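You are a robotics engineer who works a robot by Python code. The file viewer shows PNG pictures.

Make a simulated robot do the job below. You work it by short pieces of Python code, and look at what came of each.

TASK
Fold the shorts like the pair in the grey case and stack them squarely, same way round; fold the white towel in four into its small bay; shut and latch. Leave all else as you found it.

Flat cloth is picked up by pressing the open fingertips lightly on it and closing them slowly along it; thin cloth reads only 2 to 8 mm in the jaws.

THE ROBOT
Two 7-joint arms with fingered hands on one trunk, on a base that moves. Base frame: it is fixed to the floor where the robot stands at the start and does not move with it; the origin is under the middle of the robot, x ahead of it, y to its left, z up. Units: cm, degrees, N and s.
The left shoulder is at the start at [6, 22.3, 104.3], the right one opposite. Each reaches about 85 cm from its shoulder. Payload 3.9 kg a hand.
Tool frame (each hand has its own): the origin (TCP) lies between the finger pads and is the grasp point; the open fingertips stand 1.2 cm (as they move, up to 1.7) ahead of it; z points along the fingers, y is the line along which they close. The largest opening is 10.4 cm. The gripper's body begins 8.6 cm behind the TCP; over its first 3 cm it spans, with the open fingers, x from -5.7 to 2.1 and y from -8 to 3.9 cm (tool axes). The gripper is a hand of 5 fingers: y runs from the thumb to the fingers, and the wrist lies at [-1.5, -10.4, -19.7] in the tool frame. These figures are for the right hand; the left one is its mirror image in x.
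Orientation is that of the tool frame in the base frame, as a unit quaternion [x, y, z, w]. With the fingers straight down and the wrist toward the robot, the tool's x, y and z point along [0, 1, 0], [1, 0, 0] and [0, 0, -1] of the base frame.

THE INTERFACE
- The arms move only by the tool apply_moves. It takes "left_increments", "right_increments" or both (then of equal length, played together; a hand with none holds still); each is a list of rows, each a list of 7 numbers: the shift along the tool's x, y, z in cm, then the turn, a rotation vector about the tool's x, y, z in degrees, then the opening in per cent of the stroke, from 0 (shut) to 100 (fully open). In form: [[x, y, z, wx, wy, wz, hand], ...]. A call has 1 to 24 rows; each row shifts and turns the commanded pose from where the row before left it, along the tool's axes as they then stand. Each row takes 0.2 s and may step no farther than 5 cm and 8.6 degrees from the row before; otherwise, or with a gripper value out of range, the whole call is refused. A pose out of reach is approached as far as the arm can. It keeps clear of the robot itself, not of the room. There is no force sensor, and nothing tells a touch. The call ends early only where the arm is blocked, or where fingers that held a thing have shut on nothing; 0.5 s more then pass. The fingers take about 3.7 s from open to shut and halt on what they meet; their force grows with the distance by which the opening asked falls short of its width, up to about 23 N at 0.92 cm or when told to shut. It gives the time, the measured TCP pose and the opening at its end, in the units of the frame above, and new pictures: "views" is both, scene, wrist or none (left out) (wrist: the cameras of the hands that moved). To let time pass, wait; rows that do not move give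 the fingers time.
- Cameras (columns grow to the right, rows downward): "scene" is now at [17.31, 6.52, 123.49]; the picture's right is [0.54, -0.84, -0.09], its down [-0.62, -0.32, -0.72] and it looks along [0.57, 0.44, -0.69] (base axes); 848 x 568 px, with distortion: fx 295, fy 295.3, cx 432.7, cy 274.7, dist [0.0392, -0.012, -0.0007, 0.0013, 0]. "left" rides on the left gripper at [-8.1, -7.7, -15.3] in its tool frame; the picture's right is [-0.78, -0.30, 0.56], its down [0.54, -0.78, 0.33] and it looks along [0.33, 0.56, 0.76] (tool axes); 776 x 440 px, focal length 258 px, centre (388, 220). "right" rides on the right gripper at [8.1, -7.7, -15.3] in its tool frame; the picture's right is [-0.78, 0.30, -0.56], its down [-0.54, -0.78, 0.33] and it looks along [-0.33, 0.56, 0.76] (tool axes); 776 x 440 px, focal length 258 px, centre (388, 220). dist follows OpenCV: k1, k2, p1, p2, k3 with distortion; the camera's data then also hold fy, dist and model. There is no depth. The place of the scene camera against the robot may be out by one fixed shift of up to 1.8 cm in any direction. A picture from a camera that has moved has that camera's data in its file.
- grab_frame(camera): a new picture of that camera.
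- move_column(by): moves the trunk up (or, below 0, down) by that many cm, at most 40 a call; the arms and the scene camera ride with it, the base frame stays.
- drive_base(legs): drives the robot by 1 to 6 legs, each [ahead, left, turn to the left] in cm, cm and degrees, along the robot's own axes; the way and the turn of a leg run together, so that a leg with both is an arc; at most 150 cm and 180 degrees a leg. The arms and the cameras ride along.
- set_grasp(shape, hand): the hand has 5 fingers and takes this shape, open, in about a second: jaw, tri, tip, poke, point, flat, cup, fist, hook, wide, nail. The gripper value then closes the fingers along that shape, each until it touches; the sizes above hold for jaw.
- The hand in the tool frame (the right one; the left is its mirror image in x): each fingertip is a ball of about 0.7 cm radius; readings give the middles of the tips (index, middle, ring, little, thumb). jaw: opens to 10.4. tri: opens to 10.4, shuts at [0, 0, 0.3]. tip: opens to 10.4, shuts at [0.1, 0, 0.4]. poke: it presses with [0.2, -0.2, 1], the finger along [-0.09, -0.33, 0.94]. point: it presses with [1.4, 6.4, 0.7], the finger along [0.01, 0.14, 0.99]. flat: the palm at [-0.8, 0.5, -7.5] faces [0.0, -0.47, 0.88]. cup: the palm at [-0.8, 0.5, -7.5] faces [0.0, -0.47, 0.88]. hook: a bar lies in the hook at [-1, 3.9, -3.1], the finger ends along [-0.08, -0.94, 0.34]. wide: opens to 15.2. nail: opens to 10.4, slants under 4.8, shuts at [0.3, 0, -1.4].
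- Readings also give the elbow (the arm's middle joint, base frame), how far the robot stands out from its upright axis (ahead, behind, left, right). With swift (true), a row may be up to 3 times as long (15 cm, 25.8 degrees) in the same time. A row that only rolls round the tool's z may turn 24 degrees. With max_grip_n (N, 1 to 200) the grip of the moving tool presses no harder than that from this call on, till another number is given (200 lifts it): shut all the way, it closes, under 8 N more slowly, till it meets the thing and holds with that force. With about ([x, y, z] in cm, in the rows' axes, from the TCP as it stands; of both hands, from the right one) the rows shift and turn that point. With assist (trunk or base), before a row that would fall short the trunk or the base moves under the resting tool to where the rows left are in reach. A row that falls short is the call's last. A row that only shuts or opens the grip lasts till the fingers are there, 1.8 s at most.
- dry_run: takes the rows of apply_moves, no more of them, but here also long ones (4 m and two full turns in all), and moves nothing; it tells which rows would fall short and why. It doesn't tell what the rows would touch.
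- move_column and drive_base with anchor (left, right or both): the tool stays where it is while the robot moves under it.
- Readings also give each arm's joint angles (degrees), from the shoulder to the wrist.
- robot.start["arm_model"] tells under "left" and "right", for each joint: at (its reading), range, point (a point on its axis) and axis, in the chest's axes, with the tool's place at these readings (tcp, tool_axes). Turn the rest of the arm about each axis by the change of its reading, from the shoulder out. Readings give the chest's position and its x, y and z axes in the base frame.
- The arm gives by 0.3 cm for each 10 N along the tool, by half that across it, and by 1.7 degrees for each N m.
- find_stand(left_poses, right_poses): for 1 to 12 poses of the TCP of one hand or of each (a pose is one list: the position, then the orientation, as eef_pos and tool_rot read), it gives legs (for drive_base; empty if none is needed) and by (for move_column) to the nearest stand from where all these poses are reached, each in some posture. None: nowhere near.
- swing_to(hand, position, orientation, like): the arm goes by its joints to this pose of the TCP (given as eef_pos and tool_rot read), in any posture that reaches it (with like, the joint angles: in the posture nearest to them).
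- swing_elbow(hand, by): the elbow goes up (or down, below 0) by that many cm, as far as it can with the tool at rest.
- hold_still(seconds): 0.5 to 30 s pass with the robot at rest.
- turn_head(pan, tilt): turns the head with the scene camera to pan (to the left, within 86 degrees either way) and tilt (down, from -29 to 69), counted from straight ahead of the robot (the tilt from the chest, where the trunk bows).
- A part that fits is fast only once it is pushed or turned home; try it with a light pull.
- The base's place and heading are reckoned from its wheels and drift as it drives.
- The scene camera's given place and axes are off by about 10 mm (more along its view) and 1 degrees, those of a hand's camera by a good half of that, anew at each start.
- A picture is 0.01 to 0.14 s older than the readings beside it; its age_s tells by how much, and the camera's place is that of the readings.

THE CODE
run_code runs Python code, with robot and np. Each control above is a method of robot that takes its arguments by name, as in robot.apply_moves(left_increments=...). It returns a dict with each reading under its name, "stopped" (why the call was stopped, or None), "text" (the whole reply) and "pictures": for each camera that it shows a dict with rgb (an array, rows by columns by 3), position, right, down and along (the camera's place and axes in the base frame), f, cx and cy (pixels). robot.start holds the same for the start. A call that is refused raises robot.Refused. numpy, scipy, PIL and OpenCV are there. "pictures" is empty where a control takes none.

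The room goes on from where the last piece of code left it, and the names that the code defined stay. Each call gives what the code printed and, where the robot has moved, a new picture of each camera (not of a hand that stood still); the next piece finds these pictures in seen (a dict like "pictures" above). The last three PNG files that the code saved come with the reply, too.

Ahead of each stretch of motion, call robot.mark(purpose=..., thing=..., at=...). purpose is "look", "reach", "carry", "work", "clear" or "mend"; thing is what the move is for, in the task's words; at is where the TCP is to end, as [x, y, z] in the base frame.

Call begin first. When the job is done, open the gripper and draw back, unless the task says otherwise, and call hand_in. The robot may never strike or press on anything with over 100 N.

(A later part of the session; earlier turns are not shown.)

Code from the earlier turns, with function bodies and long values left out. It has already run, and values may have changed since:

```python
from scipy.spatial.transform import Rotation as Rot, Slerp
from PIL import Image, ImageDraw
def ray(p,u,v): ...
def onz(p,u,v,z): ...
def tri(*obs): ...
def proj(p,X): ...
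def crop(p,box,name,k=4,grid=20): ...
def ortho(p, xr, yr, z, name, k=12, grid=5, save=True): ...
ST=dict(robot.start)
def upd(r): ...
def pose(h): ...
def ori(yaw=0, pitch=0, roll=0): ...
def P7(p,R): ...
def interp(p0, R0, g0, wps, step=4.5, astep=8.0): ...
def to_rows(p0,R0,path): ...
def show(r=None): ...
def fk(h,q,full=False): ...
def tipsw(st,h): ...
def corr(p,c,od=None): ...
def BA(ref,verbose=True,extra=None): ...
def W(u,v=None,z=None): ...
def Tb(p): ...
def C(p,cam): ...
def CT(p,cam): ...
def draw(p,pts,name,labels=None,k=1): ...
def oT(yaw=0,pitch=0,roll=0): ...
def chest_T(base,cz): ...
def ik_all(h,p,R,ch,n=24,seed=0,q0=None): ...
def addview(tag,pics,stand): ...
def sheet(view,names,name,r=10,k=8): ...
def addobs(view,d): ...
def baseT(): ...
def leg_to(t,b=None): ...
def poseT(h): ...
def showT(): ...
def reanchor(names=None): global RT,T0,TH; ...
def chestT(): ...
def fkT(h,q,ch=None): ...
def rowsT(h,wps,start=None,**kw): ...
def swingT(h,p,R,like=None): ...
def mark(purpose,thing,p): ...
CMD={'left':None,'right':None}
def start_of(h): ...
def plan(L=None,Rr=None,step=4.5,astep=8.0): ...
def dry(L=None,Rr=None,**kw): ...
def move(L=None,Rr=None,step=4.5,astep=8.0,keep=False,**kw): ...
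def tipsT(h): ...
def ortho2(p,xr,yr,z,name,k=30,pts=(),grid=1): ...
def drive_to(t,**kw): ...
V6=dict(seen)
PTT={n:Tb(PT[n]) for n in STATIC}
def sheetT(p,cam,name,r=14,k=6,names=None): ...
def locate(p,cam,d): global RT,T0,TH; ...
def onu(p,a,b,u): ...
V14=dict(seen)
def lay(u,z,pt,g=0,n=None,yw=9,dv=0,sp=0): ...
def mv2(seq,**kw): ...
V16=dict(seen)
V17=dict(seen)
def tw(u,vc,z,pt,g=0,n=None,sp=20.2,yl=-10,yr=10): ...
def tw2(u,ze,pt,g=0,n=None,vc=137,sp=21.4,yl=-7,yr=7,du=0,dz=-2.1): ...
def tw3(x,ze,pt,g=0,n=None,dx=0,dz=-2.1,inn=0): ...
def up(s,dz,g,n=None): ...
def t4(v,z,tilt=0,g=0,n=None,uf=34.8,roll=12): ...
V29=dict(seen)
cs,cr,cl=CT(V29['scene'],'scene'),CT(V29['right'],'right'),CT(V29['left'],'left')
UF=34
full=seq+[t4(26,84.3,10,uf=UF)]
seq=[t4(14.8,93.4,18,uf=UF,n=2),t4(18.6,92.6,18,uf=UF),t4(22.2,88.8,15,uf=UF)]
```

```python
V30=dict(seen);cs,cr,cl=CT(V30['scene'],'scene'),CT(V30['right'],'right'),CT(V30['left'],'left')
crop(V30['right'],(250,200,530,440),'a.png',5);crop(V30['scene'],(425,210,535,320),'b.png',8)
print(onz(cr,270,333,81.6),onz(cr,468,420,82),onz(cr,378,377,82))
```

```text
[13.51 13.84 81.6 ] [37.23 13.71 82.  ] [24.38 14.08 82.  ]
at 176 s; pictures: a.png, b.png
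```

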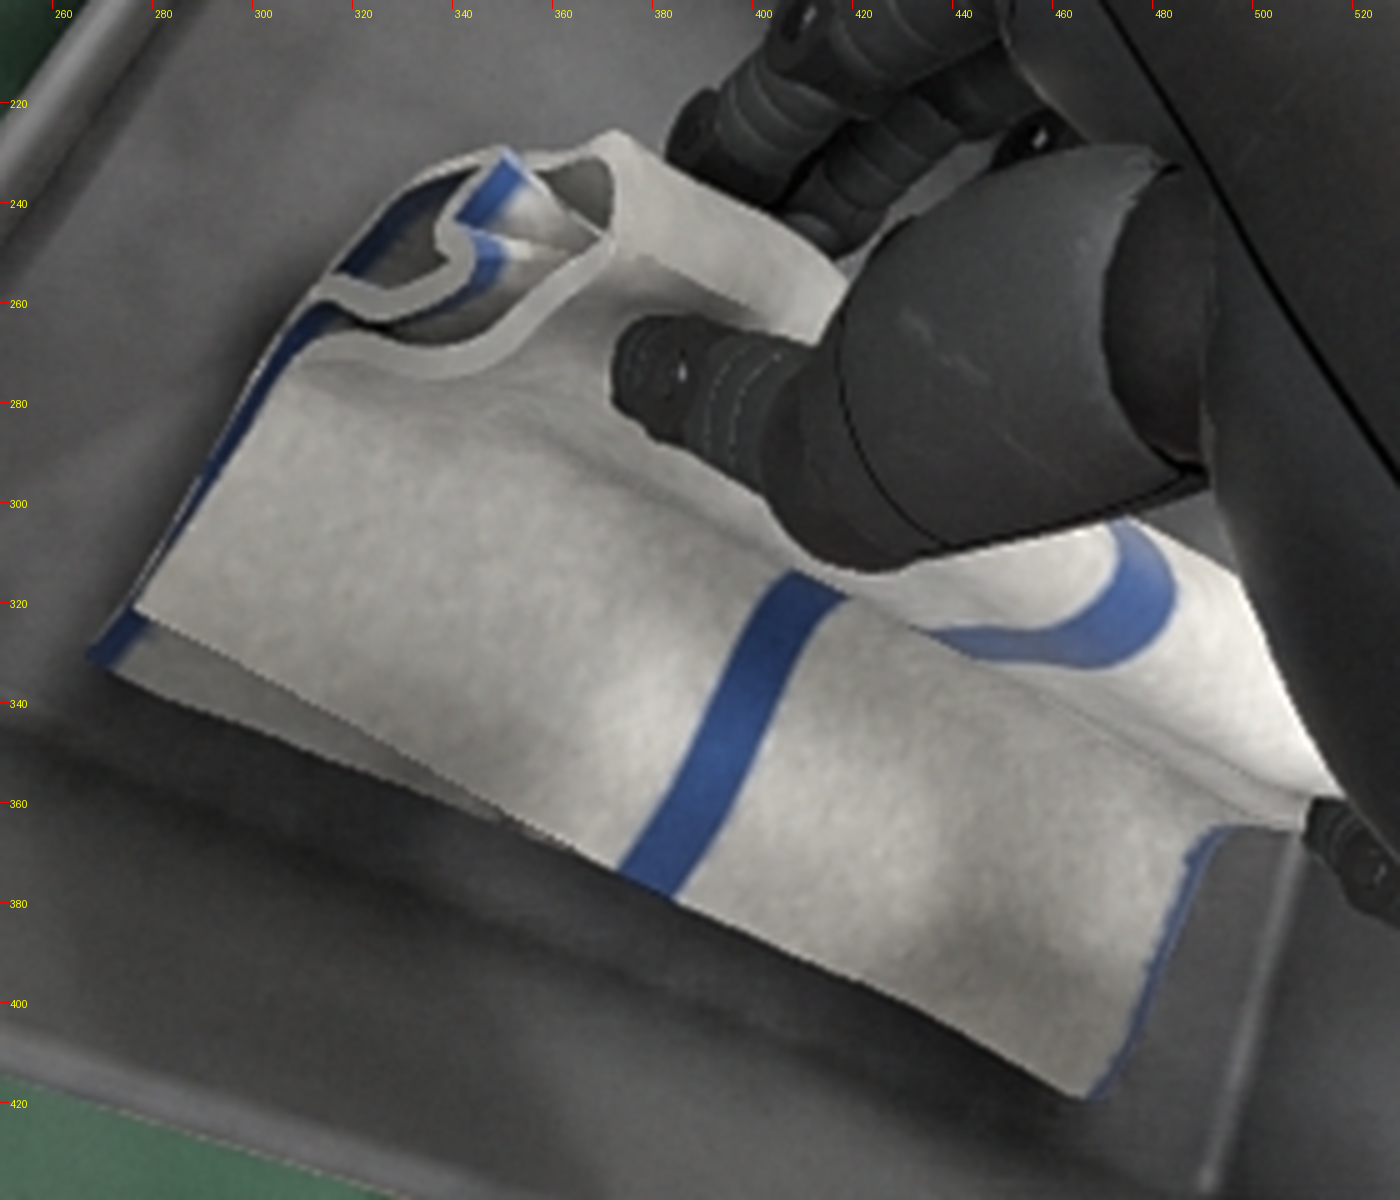

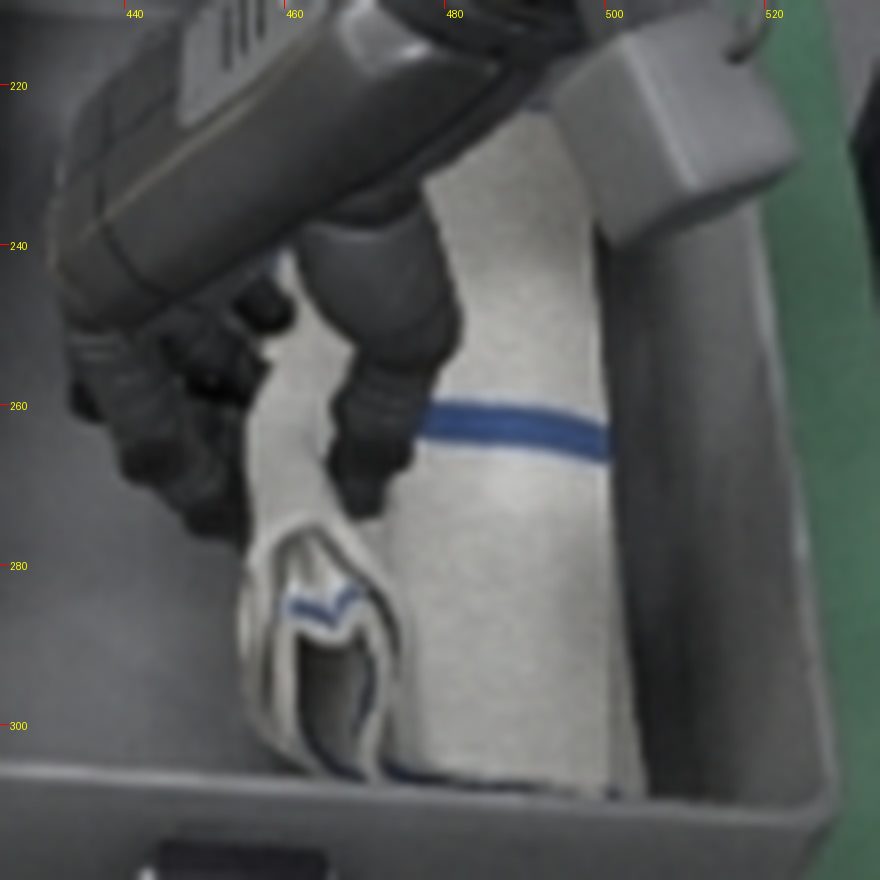

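```python
r=mv2([t4(26.2,84.6,10,uf=UF)],step=1.2,astep=4)
mark('clear','the white towel',(12,24,101))
seq=[t4(26.3,84.9,8,g=26,n=5,uf=UF),t4(28,87.3,8,g=30,n=3,uf=UF),t4(29,92,5,g=36,n=2,uf=UF)]
r=mv2(seq)
r=move([((30,44,101),oT(-70,0,8),55)],[((13,14,101),oT(65),55)],keep=True);showT()
```

```text
left at [33.96 26.47 84.55] err [-0.04  0.27 -0.05] 0.4 deg w 1.22 rows 5
right at [17.16 26.41 84.56] err [ 0.06  0.21 -0.04] 0.0 deg w 0.43 rows 5
left joints allow a turn about the tool's z of: [30.0, -90.0]|right joints allow a turn about the tool's z of: [100.0, -90.0]
left at [33.89 29.1  91.98] err [-0.11  0.1  -0.02] 0.3 deg w 3.73 rows 10
right at [17.01 29.12 92.  ] err [-0.09  0.12  0.  ] 0.2 deg w 3.63 rows 10
left joints allow a turn about the tool's z of: [40.0, -90.0]|right joints allow a turn about the tool's z of: [190.0, -90.0]
left at [ 29.84  44.15 101.05] err [-0.16  0.15  0.05] 0.2 deg w 5.54 rows 4
right at [ 12.88  14.09 101.  ] err [-0.12  0.09  0.  ] 0.3 deg w 5.48 rows 4
left joints allow a turn about the tool's z of: [70.0, -220.0]|right joints allow a turn about the tool's z of: [190.0, -170.0]
left [ 29.84  44.15 101.05] y [ 0.34 -0.94  0.  ] z [ 0.13  0.05 -0.99] w 5.54 q [ 71  33 -31  80  76 -94 -40] el [  1.67  62.65 103.6 ]
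right [ 12.88  14.09 101.  ] y [0.42 0.91 0.01] z [ 0.    0.01 -1.  ] w 5.48 q [ 71  40 -46 118  84 -86   4] el [ -1.3  -19.13 104.4 ]
base [-28.33  23.72  -0.68] chest z 113.41 t 182.5
at 183 s; pictures: scene, right, left
```

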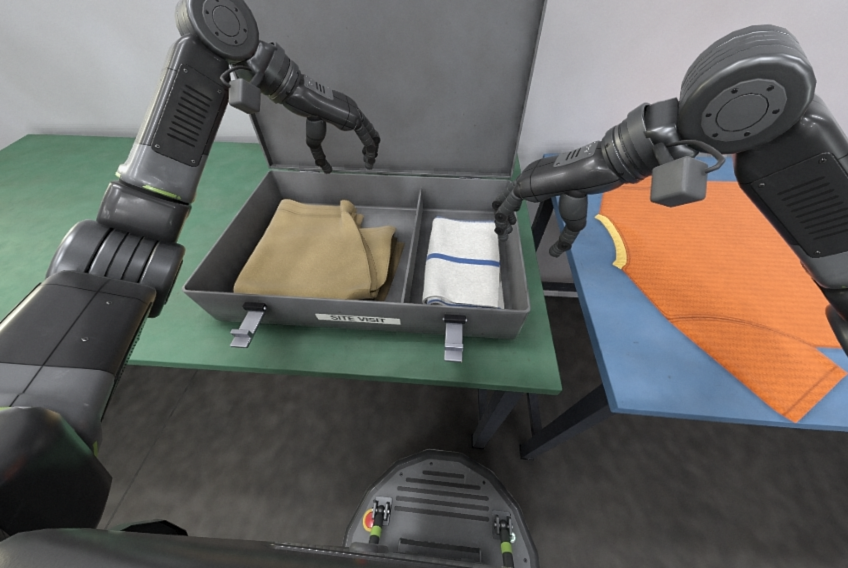

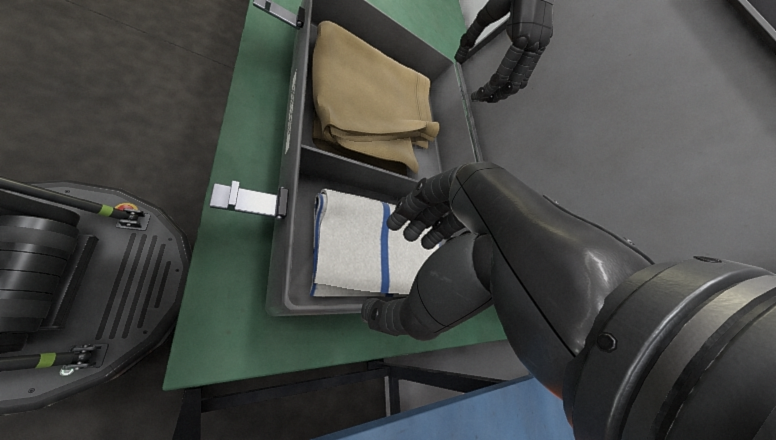

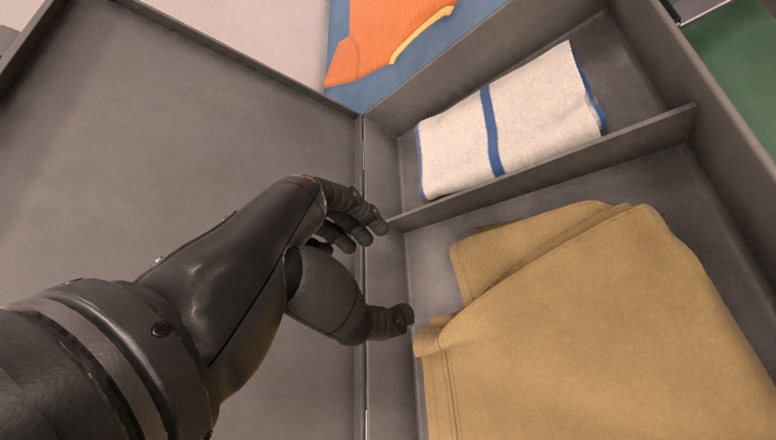

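```python
V31=dict(seen);cs,cr,cl=CT(V31['scene'],'scene'),CT(V31['right'],'right'),CT(V31['left'],'left')
ortho(cs,(5,48),(8,72),82.5,'a.png',k=20)
print('towel corners',tri((cs,423,302),(cr,318,194),(cl,605,128)),tri((cs,435,218),(cl,424,200)),onz(cs,501,307,82),onz(cs,495,223,82))
ims=[]
for V,c,b in((V14,'right',(480,40,660,270)),(V16,'right',(500,20,680,250)),(V17,'right',(540,0,720,230)),(V14,'left',(180,30,360,260))):
    crop(V[c],b,'t.png',3,grid=20);ims.append(Image.open('t.png').copy())
sh=Image.new('RGB',(540*4,690))
for i,t in enumerate(ims): sh.paste(t,(i*540,0))
sh.save('b.png');crop(V30['right'],(140,80,320,220),'c.png',8)
```

```text
towel corners (array([13.51, 29.04, 82.38]), array([0.33, 0.28, 0.12])) (array([37.57, 28.94, 82.51]), array([0.3, 0.3])) [13.91 14.37 82.  ] [37.73 14.29 82.  ]
at 183 s; pictures: a.png, t.png, c.png
```

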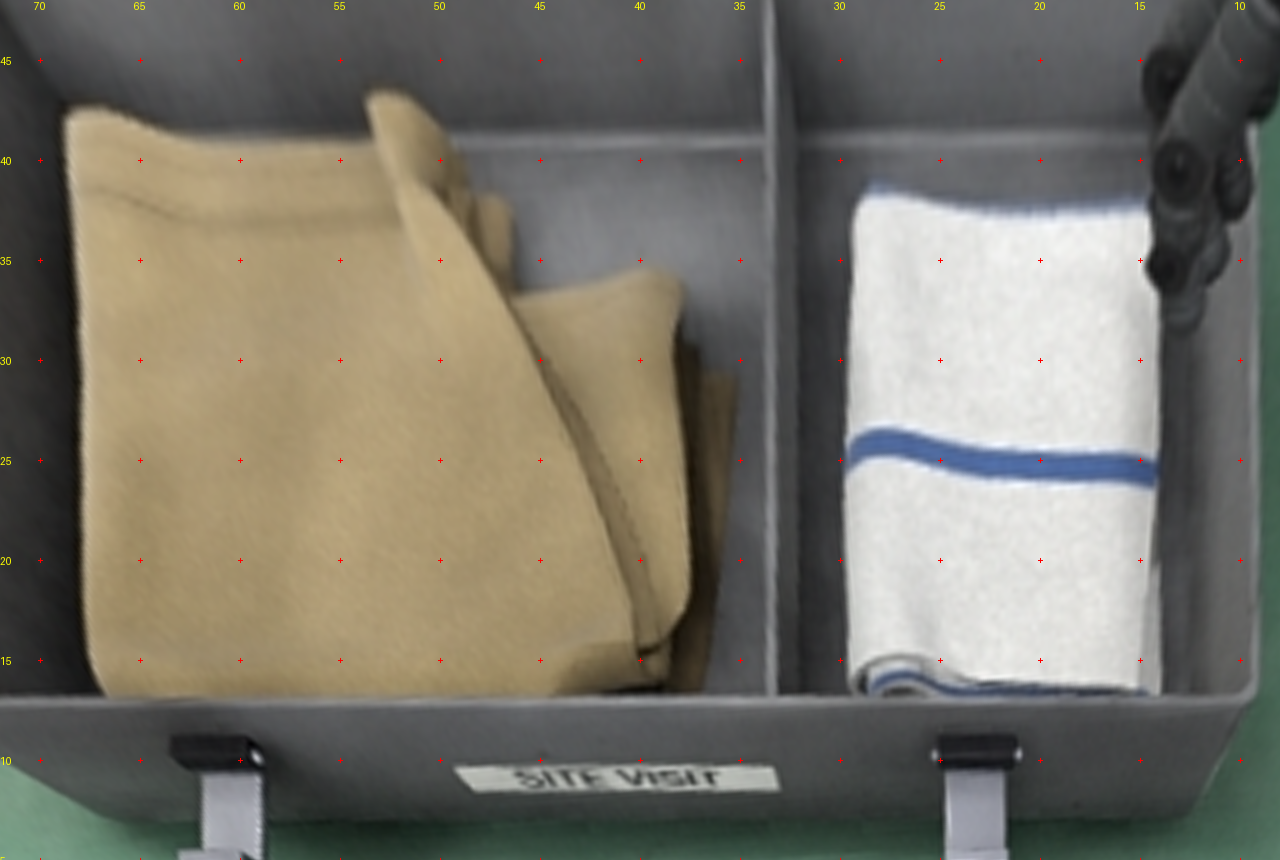

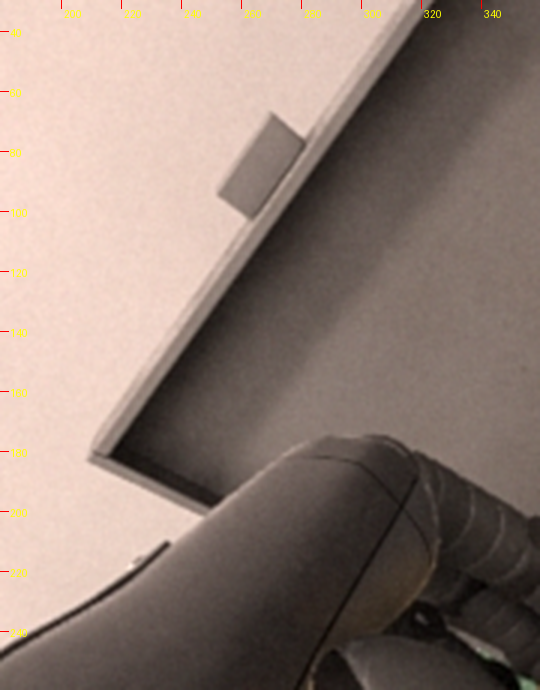

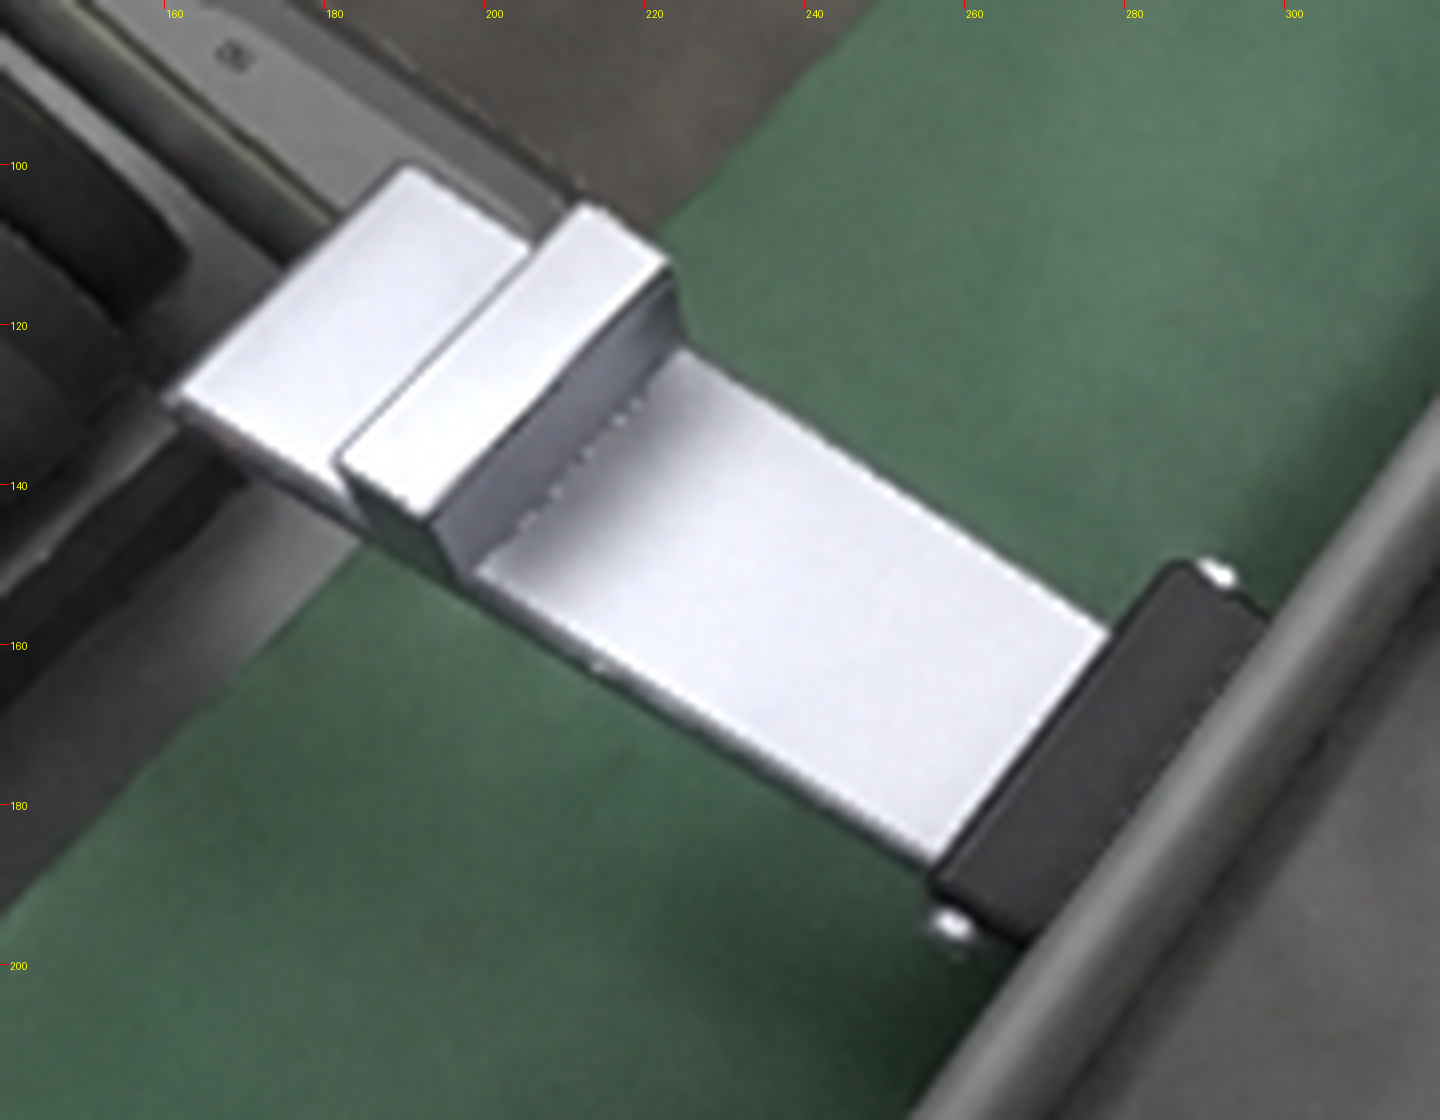

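```python
def replay(th,t0,steps):
    for names,x in steps:
        c=np.mean([PTT[n] for n in names],0)*[1,1,0];w0=Rot.from_euler('z',th,degrees=True).apply(c)+t0;th+=x[2];t0=w0+[x[0],x[1],0]-Rot.from_euler('z',th,degrees=True).apply(c)
    return th,t0
F14=replay(6.07051,np.array([50.0,4.61,0]),[('tBL llL llR rWR rL1 rL2 div hl1 cBL'.split(),(.12,.32,.09)),('tFR lrL lrR llL llR rWL rWR rL1 rL2 div hl1 hl2 hr1 hr2'.split(),(-.1,.25,.09))])
def CF(p,cam,F):
    q=C(p,cam);Ri=Rot.from_euler('z',-F[0],degrees=True);q['position']=Ri.apply(q['position']-F[1])
    for k in('right','down','along'): q[k]=Ri.apply(q[k])
    return q
print(proj(CF(V14['scene'],'scene',F14),[PTT['llL'],PTT['lrR']]))
sh=Image.new('RGB',(540*4,690))
for i,t in enumerate(ims): sh.paste(t,(i*540,0))
sh.save('a.png');crop(V17['scene'],(370,40,700,80),'b.png',6);crop(V6['scene'],(490,0,620,130),'c.png',6)
```

```text
[[409.97 394.31]
 [619.4  413.32]]
at 183 s; pictures: b.png, c.png
```

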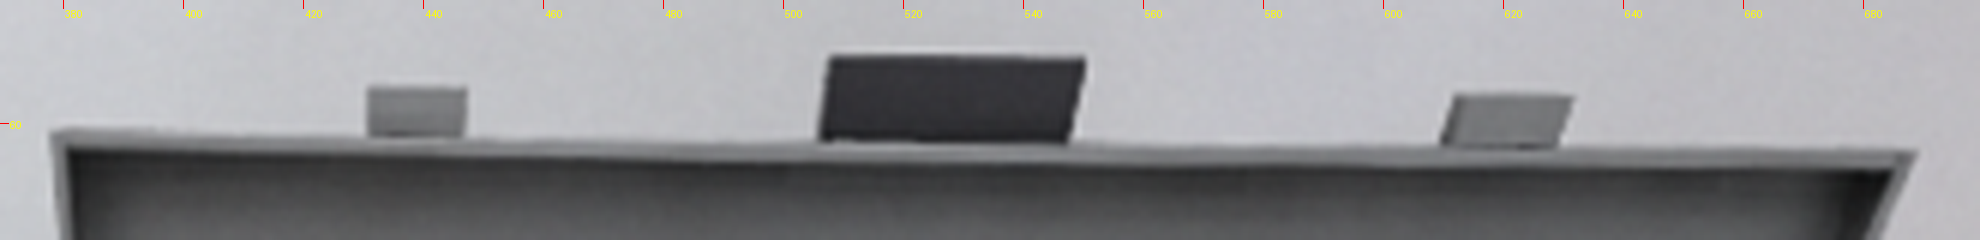

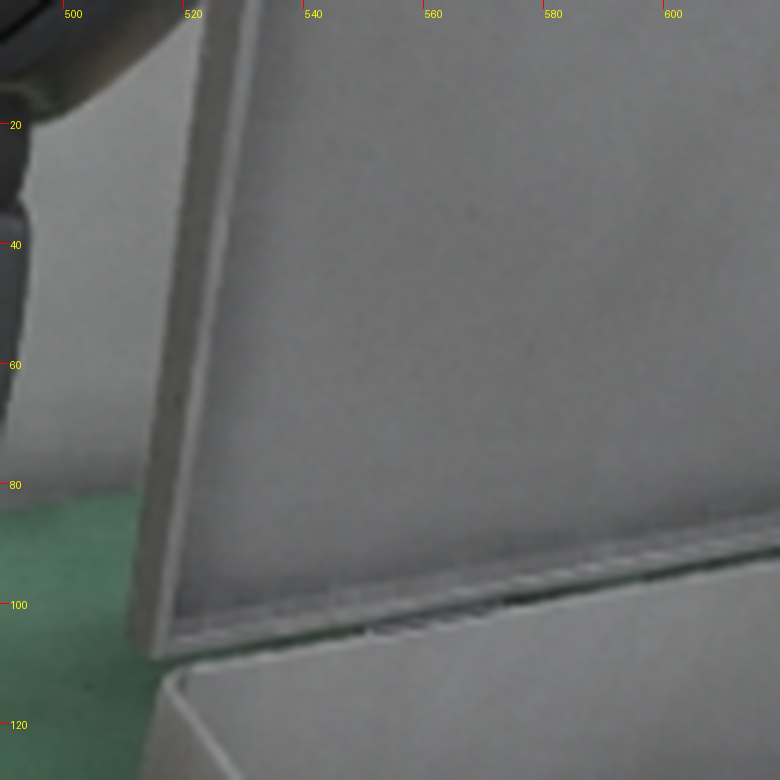

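```python
crop(V14['right'],(490,50,650,270),'a.png',5);crop(V16['right'],(510,25,680,245),'b.png',5);crop(V17['right'],(560,0,720,200),'c.png',5)
```

```text
at 183 s; pictures: a.png, b.png, c.png
```

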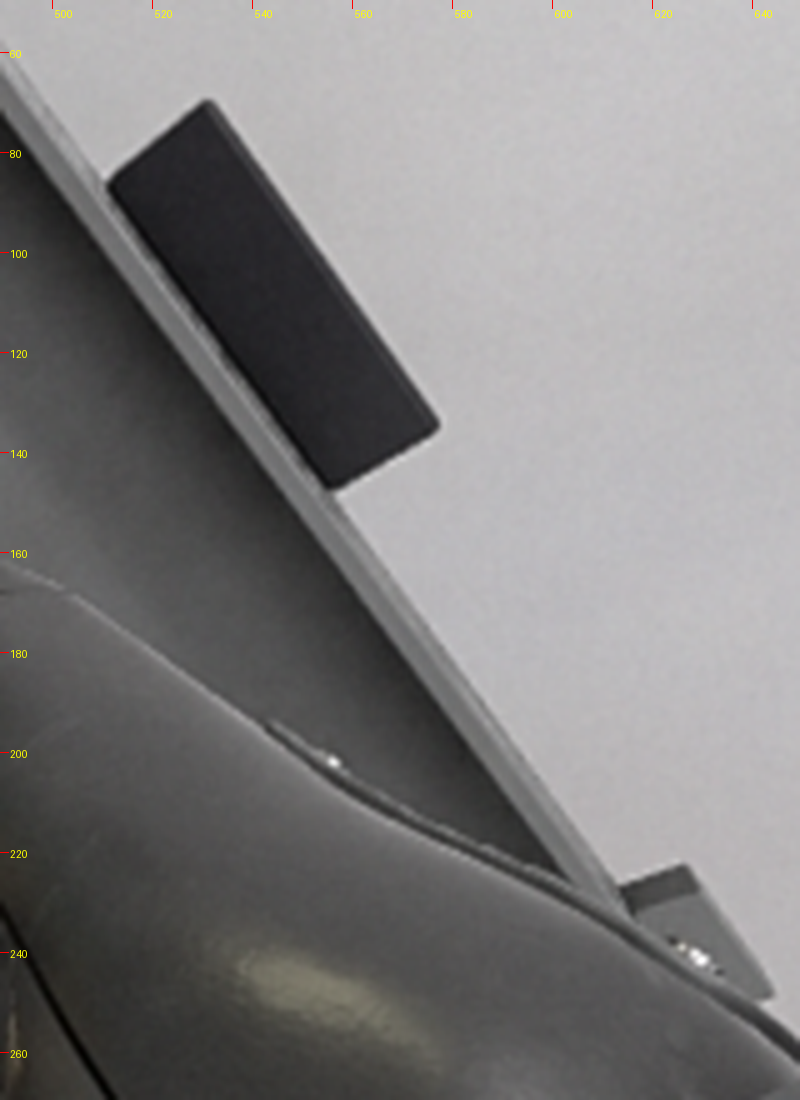

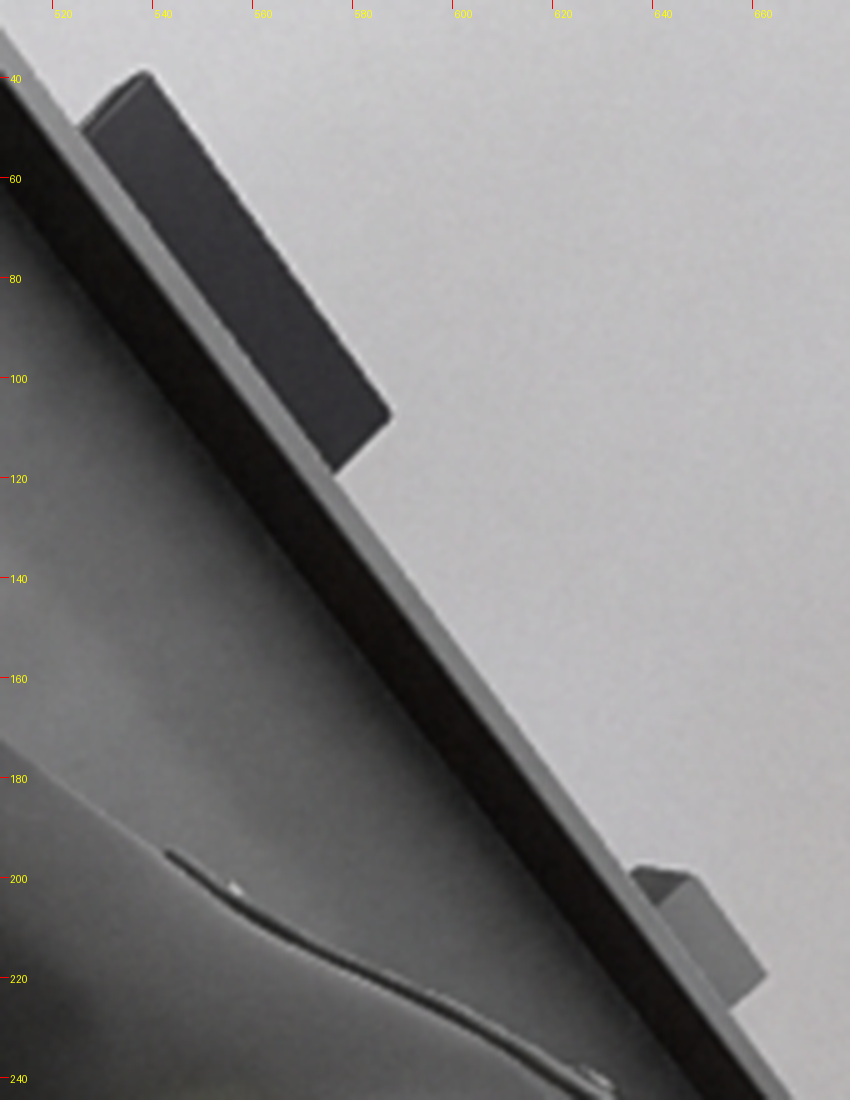

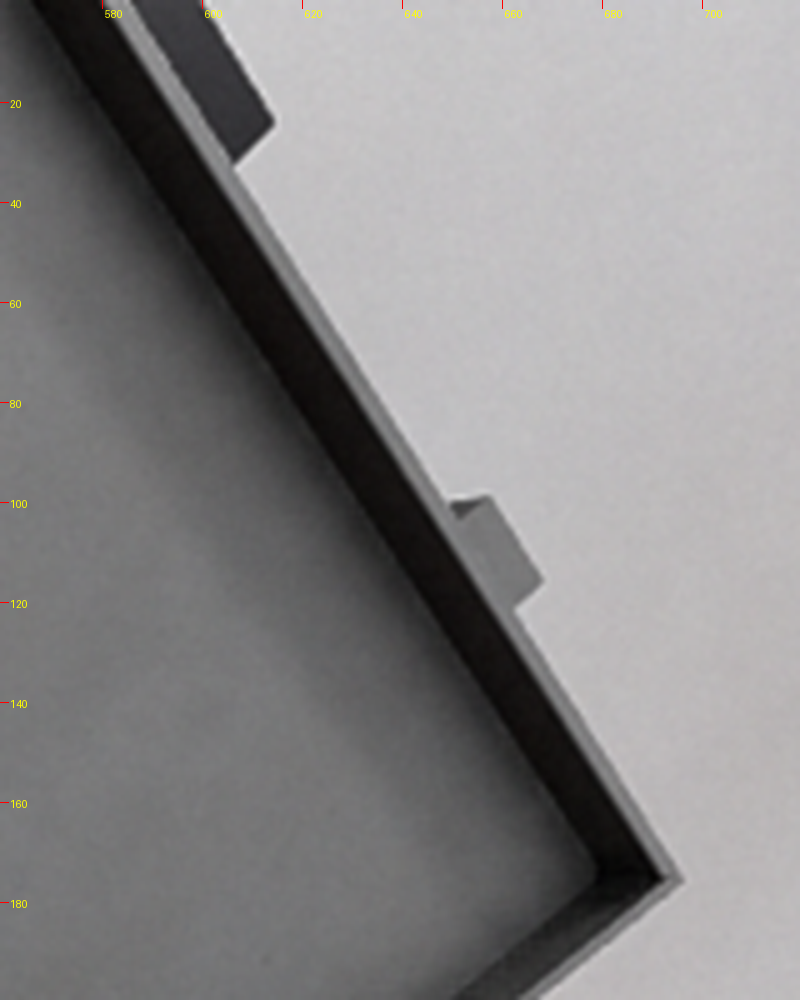

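```python
r14,r16,r17,s17,l14,l16,l17=[CF(V[c],c,F14) for V,c in((V14,'right'),(V16,'right'),(V17,'right'),(V17,'scene'),(V14,'left'),(V16,'left'),(V17,'left'))]
print('tab top L',tri((r14,530.3,70),(r16,539,38.5),(s17,507.7,49)))
print('tab top R',tri((r14,577,135.3),(r16,588,107.3),(r17,614.7,23.7),(s17,550.5,49.5)))
print('tab base L',tri((r14,510.7,86.5),(s17,505.7,62.7)),'R',tri((r14,555.5,147.7),(s17,547.5,63.3)))
print('lid R',tri((r17,696.3,175.5),(s17,688.3,65.3)),'lid L',tri((l14,208.5,182),(l16,192,152),(l17,168,61),(s17,378,61.7)))
print('catch R',tri((r14,629,227.5),(r16,648.5,199.3),(r17,657.7,98.5),(s17,612,55.7)),tri((r14,644.5,248.7),(r16,663,219),(r17,668.3,115.5),(s17,631.7,55.8)))
cs,cr,cl=CT(V31['scene'],'scene'),CT(V31['right'],'right'),CT(V31['left'],'left')
crop(V31['left'],(320,90,420,440),'a.png',3)
print('lid lower R',tri((cs,511,174),(cl,361,116)),'case back R',tri((cs,511,179),(cl,366,117)))
c30=CT(V30['right'],'right');c29=CT(V29['right'],'right')
print('latch tip',tri((c30,190,100),(cr,214,184),(c29,199,231)),tri((c30,161.5,128.5),(cr,210,207),(c29,183,248)))
print('hook top outer',tri((c30,181.5,136.5),(cr,229,206),(c29,197,253)),'hook foot',tri((c30,199,151),(cr,235,209)))
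print('pins',tri((c30,258.5,195),(cr,279,217),(c29,238,279),(cs,466,320)),tri((c30,291.5,151),(cr,283,187),(c29,255,251),(cs,442,319)))
crop(V31['right'],(200,170,300,230),'b.png',10);crop(V29['right'],(175,220,275,290),'c.png',10)
```

```text
tab top L (array([ 51.32,  44.53, 127.58]), array([0.1 , 0.01, 0.09]))
tab top R (array([ 51.41,  36.78, 127.59]), array([0.11, 0.05, 0.09, 0.24]))
tab base L (array([ 52.62,  44.37, 125.19]), array([0.11, 0.11])) R (array([ 54.14,  35.85, 124.81]), array([0.05, 0.05]))
lid R (array([ 49.92,  12.  , 125.57]), array([0.12, 0.12])) lid L (array([ 50.19,  69.34, 125.55]), array([0.11, 0.03, 0.05, 0.1 ]))
catch R (array([ 50.63,  25.45, 126.85]), array([0.12, 0.03, 0.04, 0.11])) (array([ 50.74,  22.2 , 126.9 ]), array([0.1 , 0.08, 0.09, 0.27]))
lid lower R (array([44.45, 11.81, 90.49]), array([0.41, 0.41])) case back R (array([44.09, 11.62, 89.48]), array([0.36, 0.36]))
latch tip (array([ 0.8 , 24.81, 86.85]), array([0.07, 0.06, 0.07])) (array([ 0.77, 22.37, 86.59]), array([0.12, 0.18, 0.08]))
hook top outer (array([ 2.37, 22.25, 88.07]), array([0.16, 0.22, 0.09])) hook foot (array([ 3.02, 22.34, 86.95]), array([0.08, 0.08]))
pins (array([ 7.28, 21.69, 87.99]), array([0.13, 0.05, 0.15, 0.26])) (array([ 7.22, 25.48, 87.95]), array([0.05, 0.2 , 0.05, 0.19]))
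at 183 s; pictures: a.png, b.png, c.png
```

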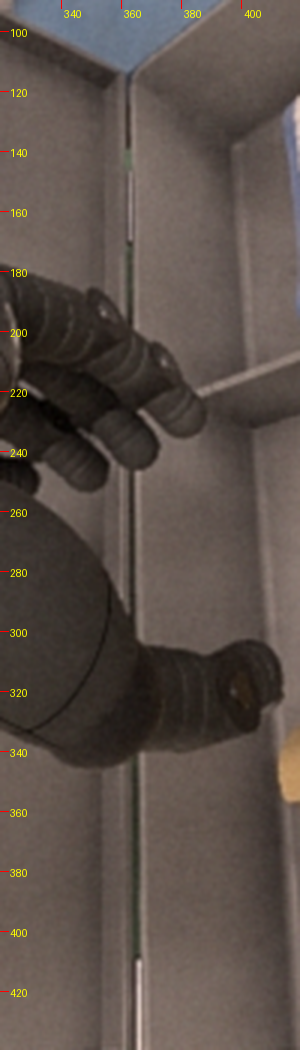

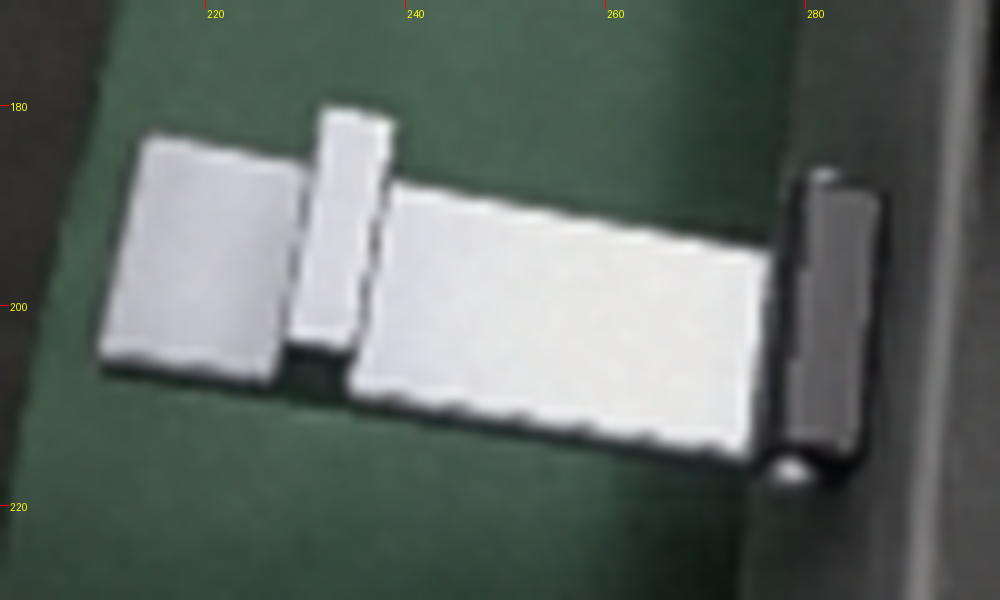

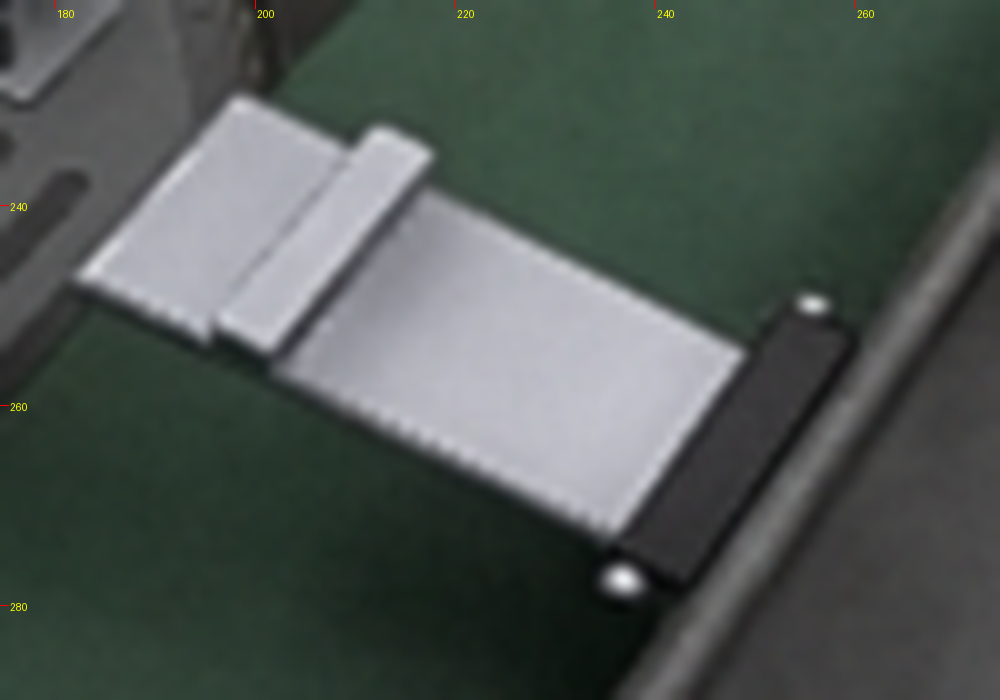

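```python
HG=np.array([44.0,89.9])
def lidpose(a,r=37.35,n=1.35,v=39.8,pitch=None):
    t=np.radians(a);er=np.array([-np.cos(t),np.sin(t)]);en=np.array([np.sin(t),np.cos(t)]);c=HG+r*er+n*en
    pt=5+(99.6-a)/99.6*67 if pitch is None else pitch;R=oT(0,pt);return np.array([c[0],v,c[1]])-.3*R.apply([0,0,1]),R
def chest2(b,cz=127):
    Rb=Rot.from_euler('z',b[2],degrees=True);return np.array([b[0],b[1],0])+Rb.apply([-2.8,.1,cz]),Rb
q=[100,10,-50,40,70,-70,10]
for b,a in[((-19,35,-8),99.6),((-19,35,-8),80),((-19,35,-8),62),((-43,40.3,0),62),((-43,40.3,0),40),((-43,40.3,0),20),((-43,40.3,0),0)]:
    p,R=lidpose(a);s=ik_all('left',p,R,chest2(b),n=3,q0=q);print(a,p,len(s),[(np.round(x).astype(int).tolist(),np.round(P[3]).astype(int).tolist()) for x,P in s[:1]])
    if s: q=s[0][0]
for p in((3.4,57.2,89.6),(6.7,57.2,97.2)):
    s=ik_all('left',p,oT(0,70),chest2((-43,40.3,0)),n=3,q0=q);print(p,[(np.round(x).astype(int).tolist(),np.round(P[3]).astype(int).tolist()) for x,P in s[:2]])
print(ST['trunk travel left (down, up)'])
```

```text
99.6 [ 51.53  39.8  126.8 ] 3 [([99, 13, -66, 48, 52, -82, 37], [17, 58, 133])]
80 [ 38.75  39.8  127.2 ] 3 [([94, 31, -66, 100, 44, -96, 64], [16, 68, 130])]
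62 [ 27.51  39.8  123.77] 3 [([90, 35, -71, 132, 33, -111, 83], [15, 70, 128])]
62 [ 27.51  39.8  123.77] 3 [([92, 8, -76, 65, 28, -67, 63], [-9, 65, 129])]
40 [ 16.04  39.8  115.15] 3 [([79, 19, -87, 102, -2, -84, 88], [-11, 71, 121])]
20 [  9.11  39.8  104.1 ] 3 [([65, 18, -103, 105, -34, -94, 102], [-13, 71, 113])]
0 [ 6.36 39.8  91.34] 3 [([49, 9, -114, 76, -57, -99, 122], [-18, 66, 105])]
(3.4, 57.2, 89.6) [([50, 34, -121, 92, -63, -100, 133], [-21, 80, 108]), ([35, 38, -98, 92, -75, -87, 128], [-27, 81, 105])]
(6.7, 57.2, 97.2) [([60, 40, -118, 103, -59, -95, 126], [-20, 82, 113]), ([43, 43, -95, 103, -69, -82, 120], [-25, 84, 108])]
[-25.0, 14.2]
at 183 s; pictures: none, as the robot has not moved
```

```python
mark('reach','the lid of the case (grip tab)',(51.5,39.8,126.8))
r=upd(robot.move_column(by=13));CMD['left']=CMD['right']=None;showT()
b=baseT();B1=(-19,35,-8)
def via(p,R,Bt,b):
    Rd=Rot.from_euler('z',b[2]-Bt[2],degrees=True);return Rd.apply(np.array(p,float)-[Bt[0],Bt[1],0])+[b[0],b[1],0],Rd*R
pl,Rl=via((49.5,39.8,133),oT(0,15),B1,b);print(pl)
Lw=[((32,41,126),oT(-25,8),50),(pl,Rl,48)];Rw=[((10,4,113),oT(45,12),60),((7,-6,110),oT(20,25),68)]
dry(Lw,Rw)
```

```text
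left [ 29.92  44.13 113.96] y [ 0.35 -0.94  0.  ] z [ 0.13  0.05 -0.99] w 5.54 q [ 67  29 -28  74  72 -95 -44] el [  0.78  60.55 116.8 ]
right [ 12.98  14.16 113.91] y [0.42 0.91 0.  ] z [ 0.  0. -1.] w 5.48 q [ 66  38 -44 114  82 -87   0] el [ -2.75 -17.92 116.7 ]
base [-28.32  23.73  -0.68] chest z 126.51 t 184.8
[ 39.01  37.22 133.  ]
11 rows: every row is in reach
at 185 s; pictures: scene, right, left
```

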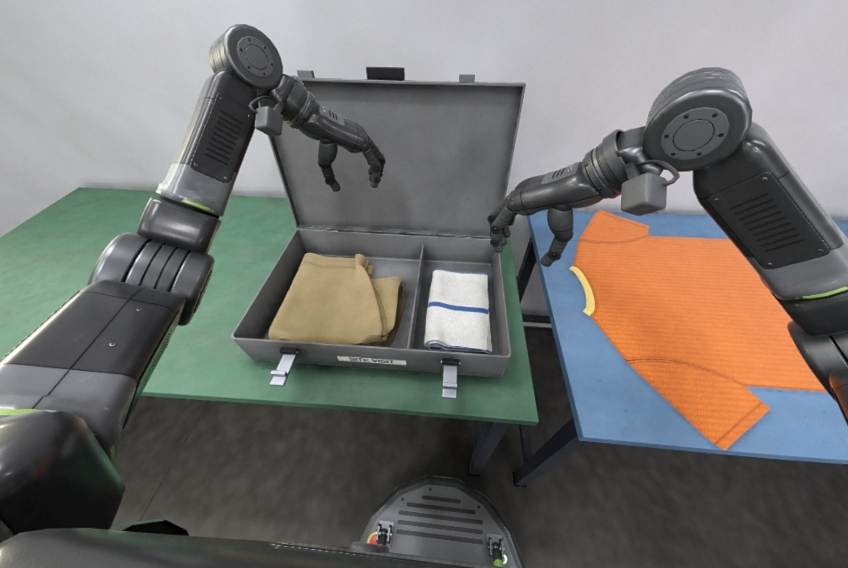

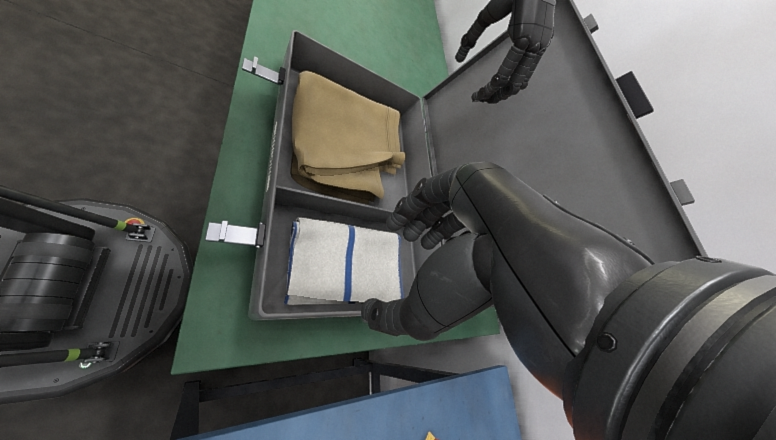

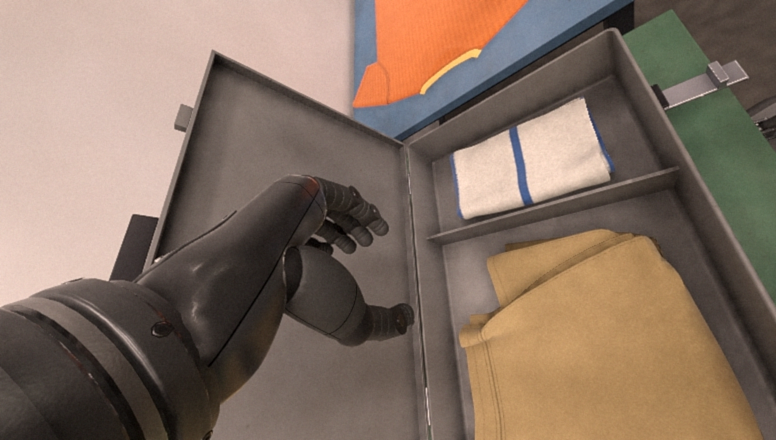

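```python
V32=dict(seen)
r=move(Lw,Rw,keep=True)
r=drive_to(B1);sheetT(r['pictures']['scene'],'scene','a.png')
```

```text
left at [ 38.95  37.14 133.07] err [-0.06 -0.09  0.07] 0.2 deg w 5.08 rows 11
right at [  6.89  -6.04 110.16] err [-0.11 -0.04  0.16] 0.5 deg w 7.06 rows 11
left joints allow a turn about the tool's z of: [70.0, -50.0]|right joints allow a turn about the tool's z of: [0.0, -260.0]
left [ 49.42  39.83 133.05] y [0.96 0.   0.26] z [ 0.26  0.   -0.96] w 5.08 q [ 92  10 -39  62  25 -93  32] el [ 17.71  56.76 129.  ]
right [ 12.24   0.97 110.06] y [0.89 0.2  0.42] z [ 0.41  0.09 -0.91] w 7.06 q [ 42 107 -57 144  29 -21  66] el [-29.97 -18.35 133.4 ]
base [-19.31  35.06  -7.68] chest z 126.53 t 189.6
at 190 s; pictures: scene, right, left, a.png
```

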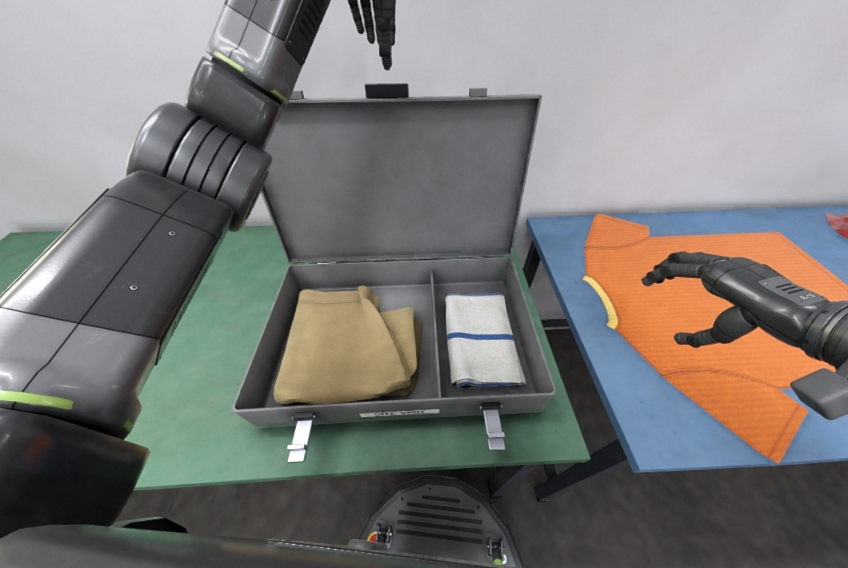

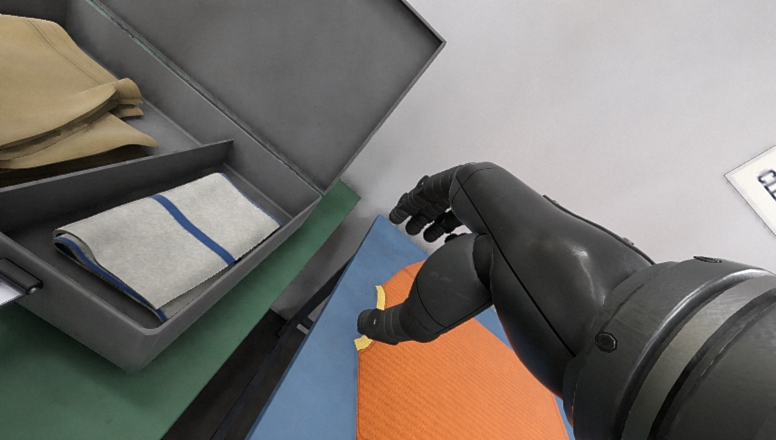

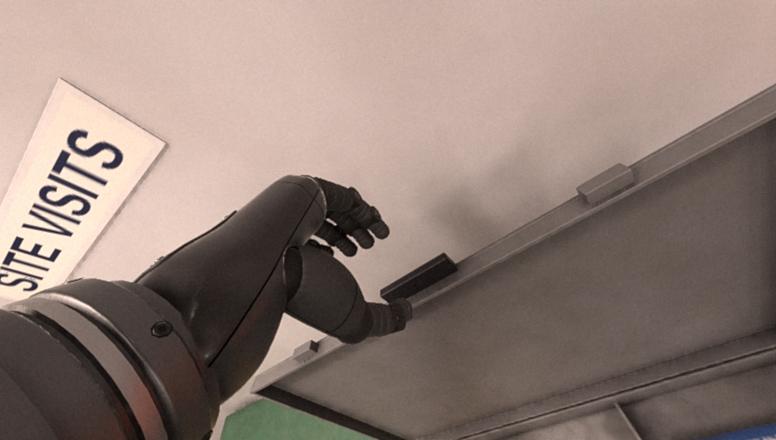

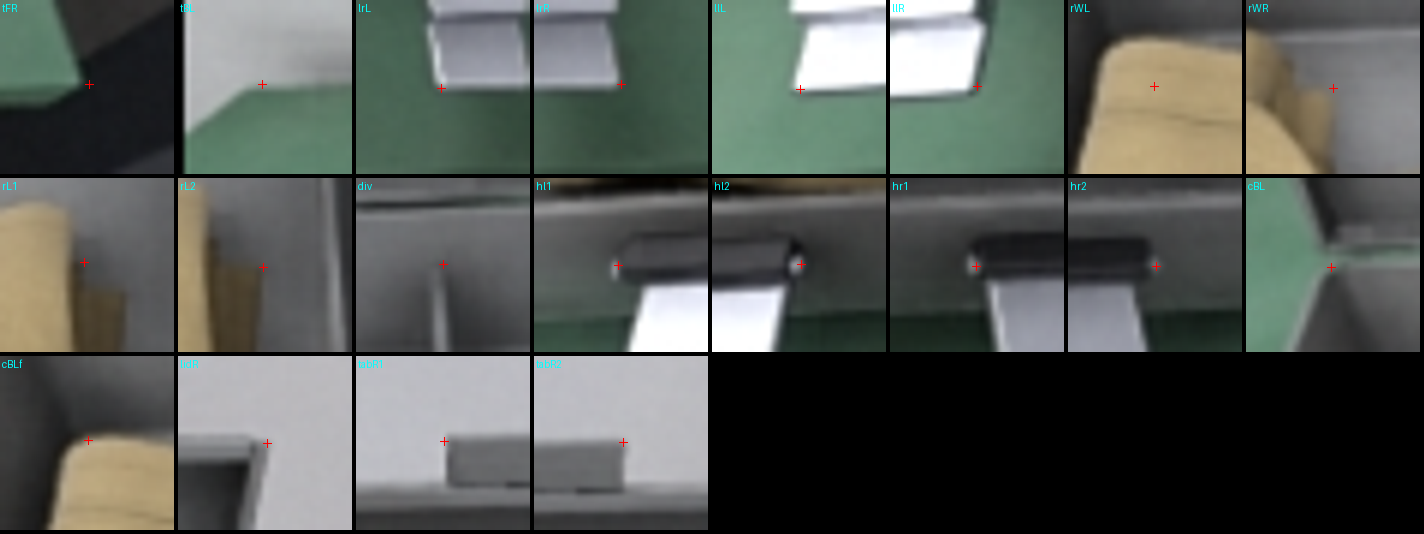

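```python
showT()
print(seen.keys())
from PIL import Image
for k in seen:
    Image.fromarray(seen[k]['rgb']).resize((seen[k]['rgb'].shape[1]*2, seen[k]['rgb'].shape[0]*2)).save(f'cur_{k}.png')
```

```text
left [ 49.42  39.83 133.05] y [0.96 0.   0.26] z [ 0.26  0.   -0.96] w 5.08 q [ 92  10 -39  62  25 -93  32] el [ 17.71  56.76 129.  ]
right [ 12.24   0.97 110.06] y [0.89 0.2  0.42] z [ 0.41  0.09 -0.91] w 7.06 q [ 42 107 -57 144  29 -21  66] el [-29.97 -18.35 133.4 ]
base [-19.31  35.06  -7.68] chest z 126.53 t 189.6
dict_keys(['scene', 'right', 'left'])
at 190 s; pictures: cur_scene.png, cur_right.png, cur_left.png
```

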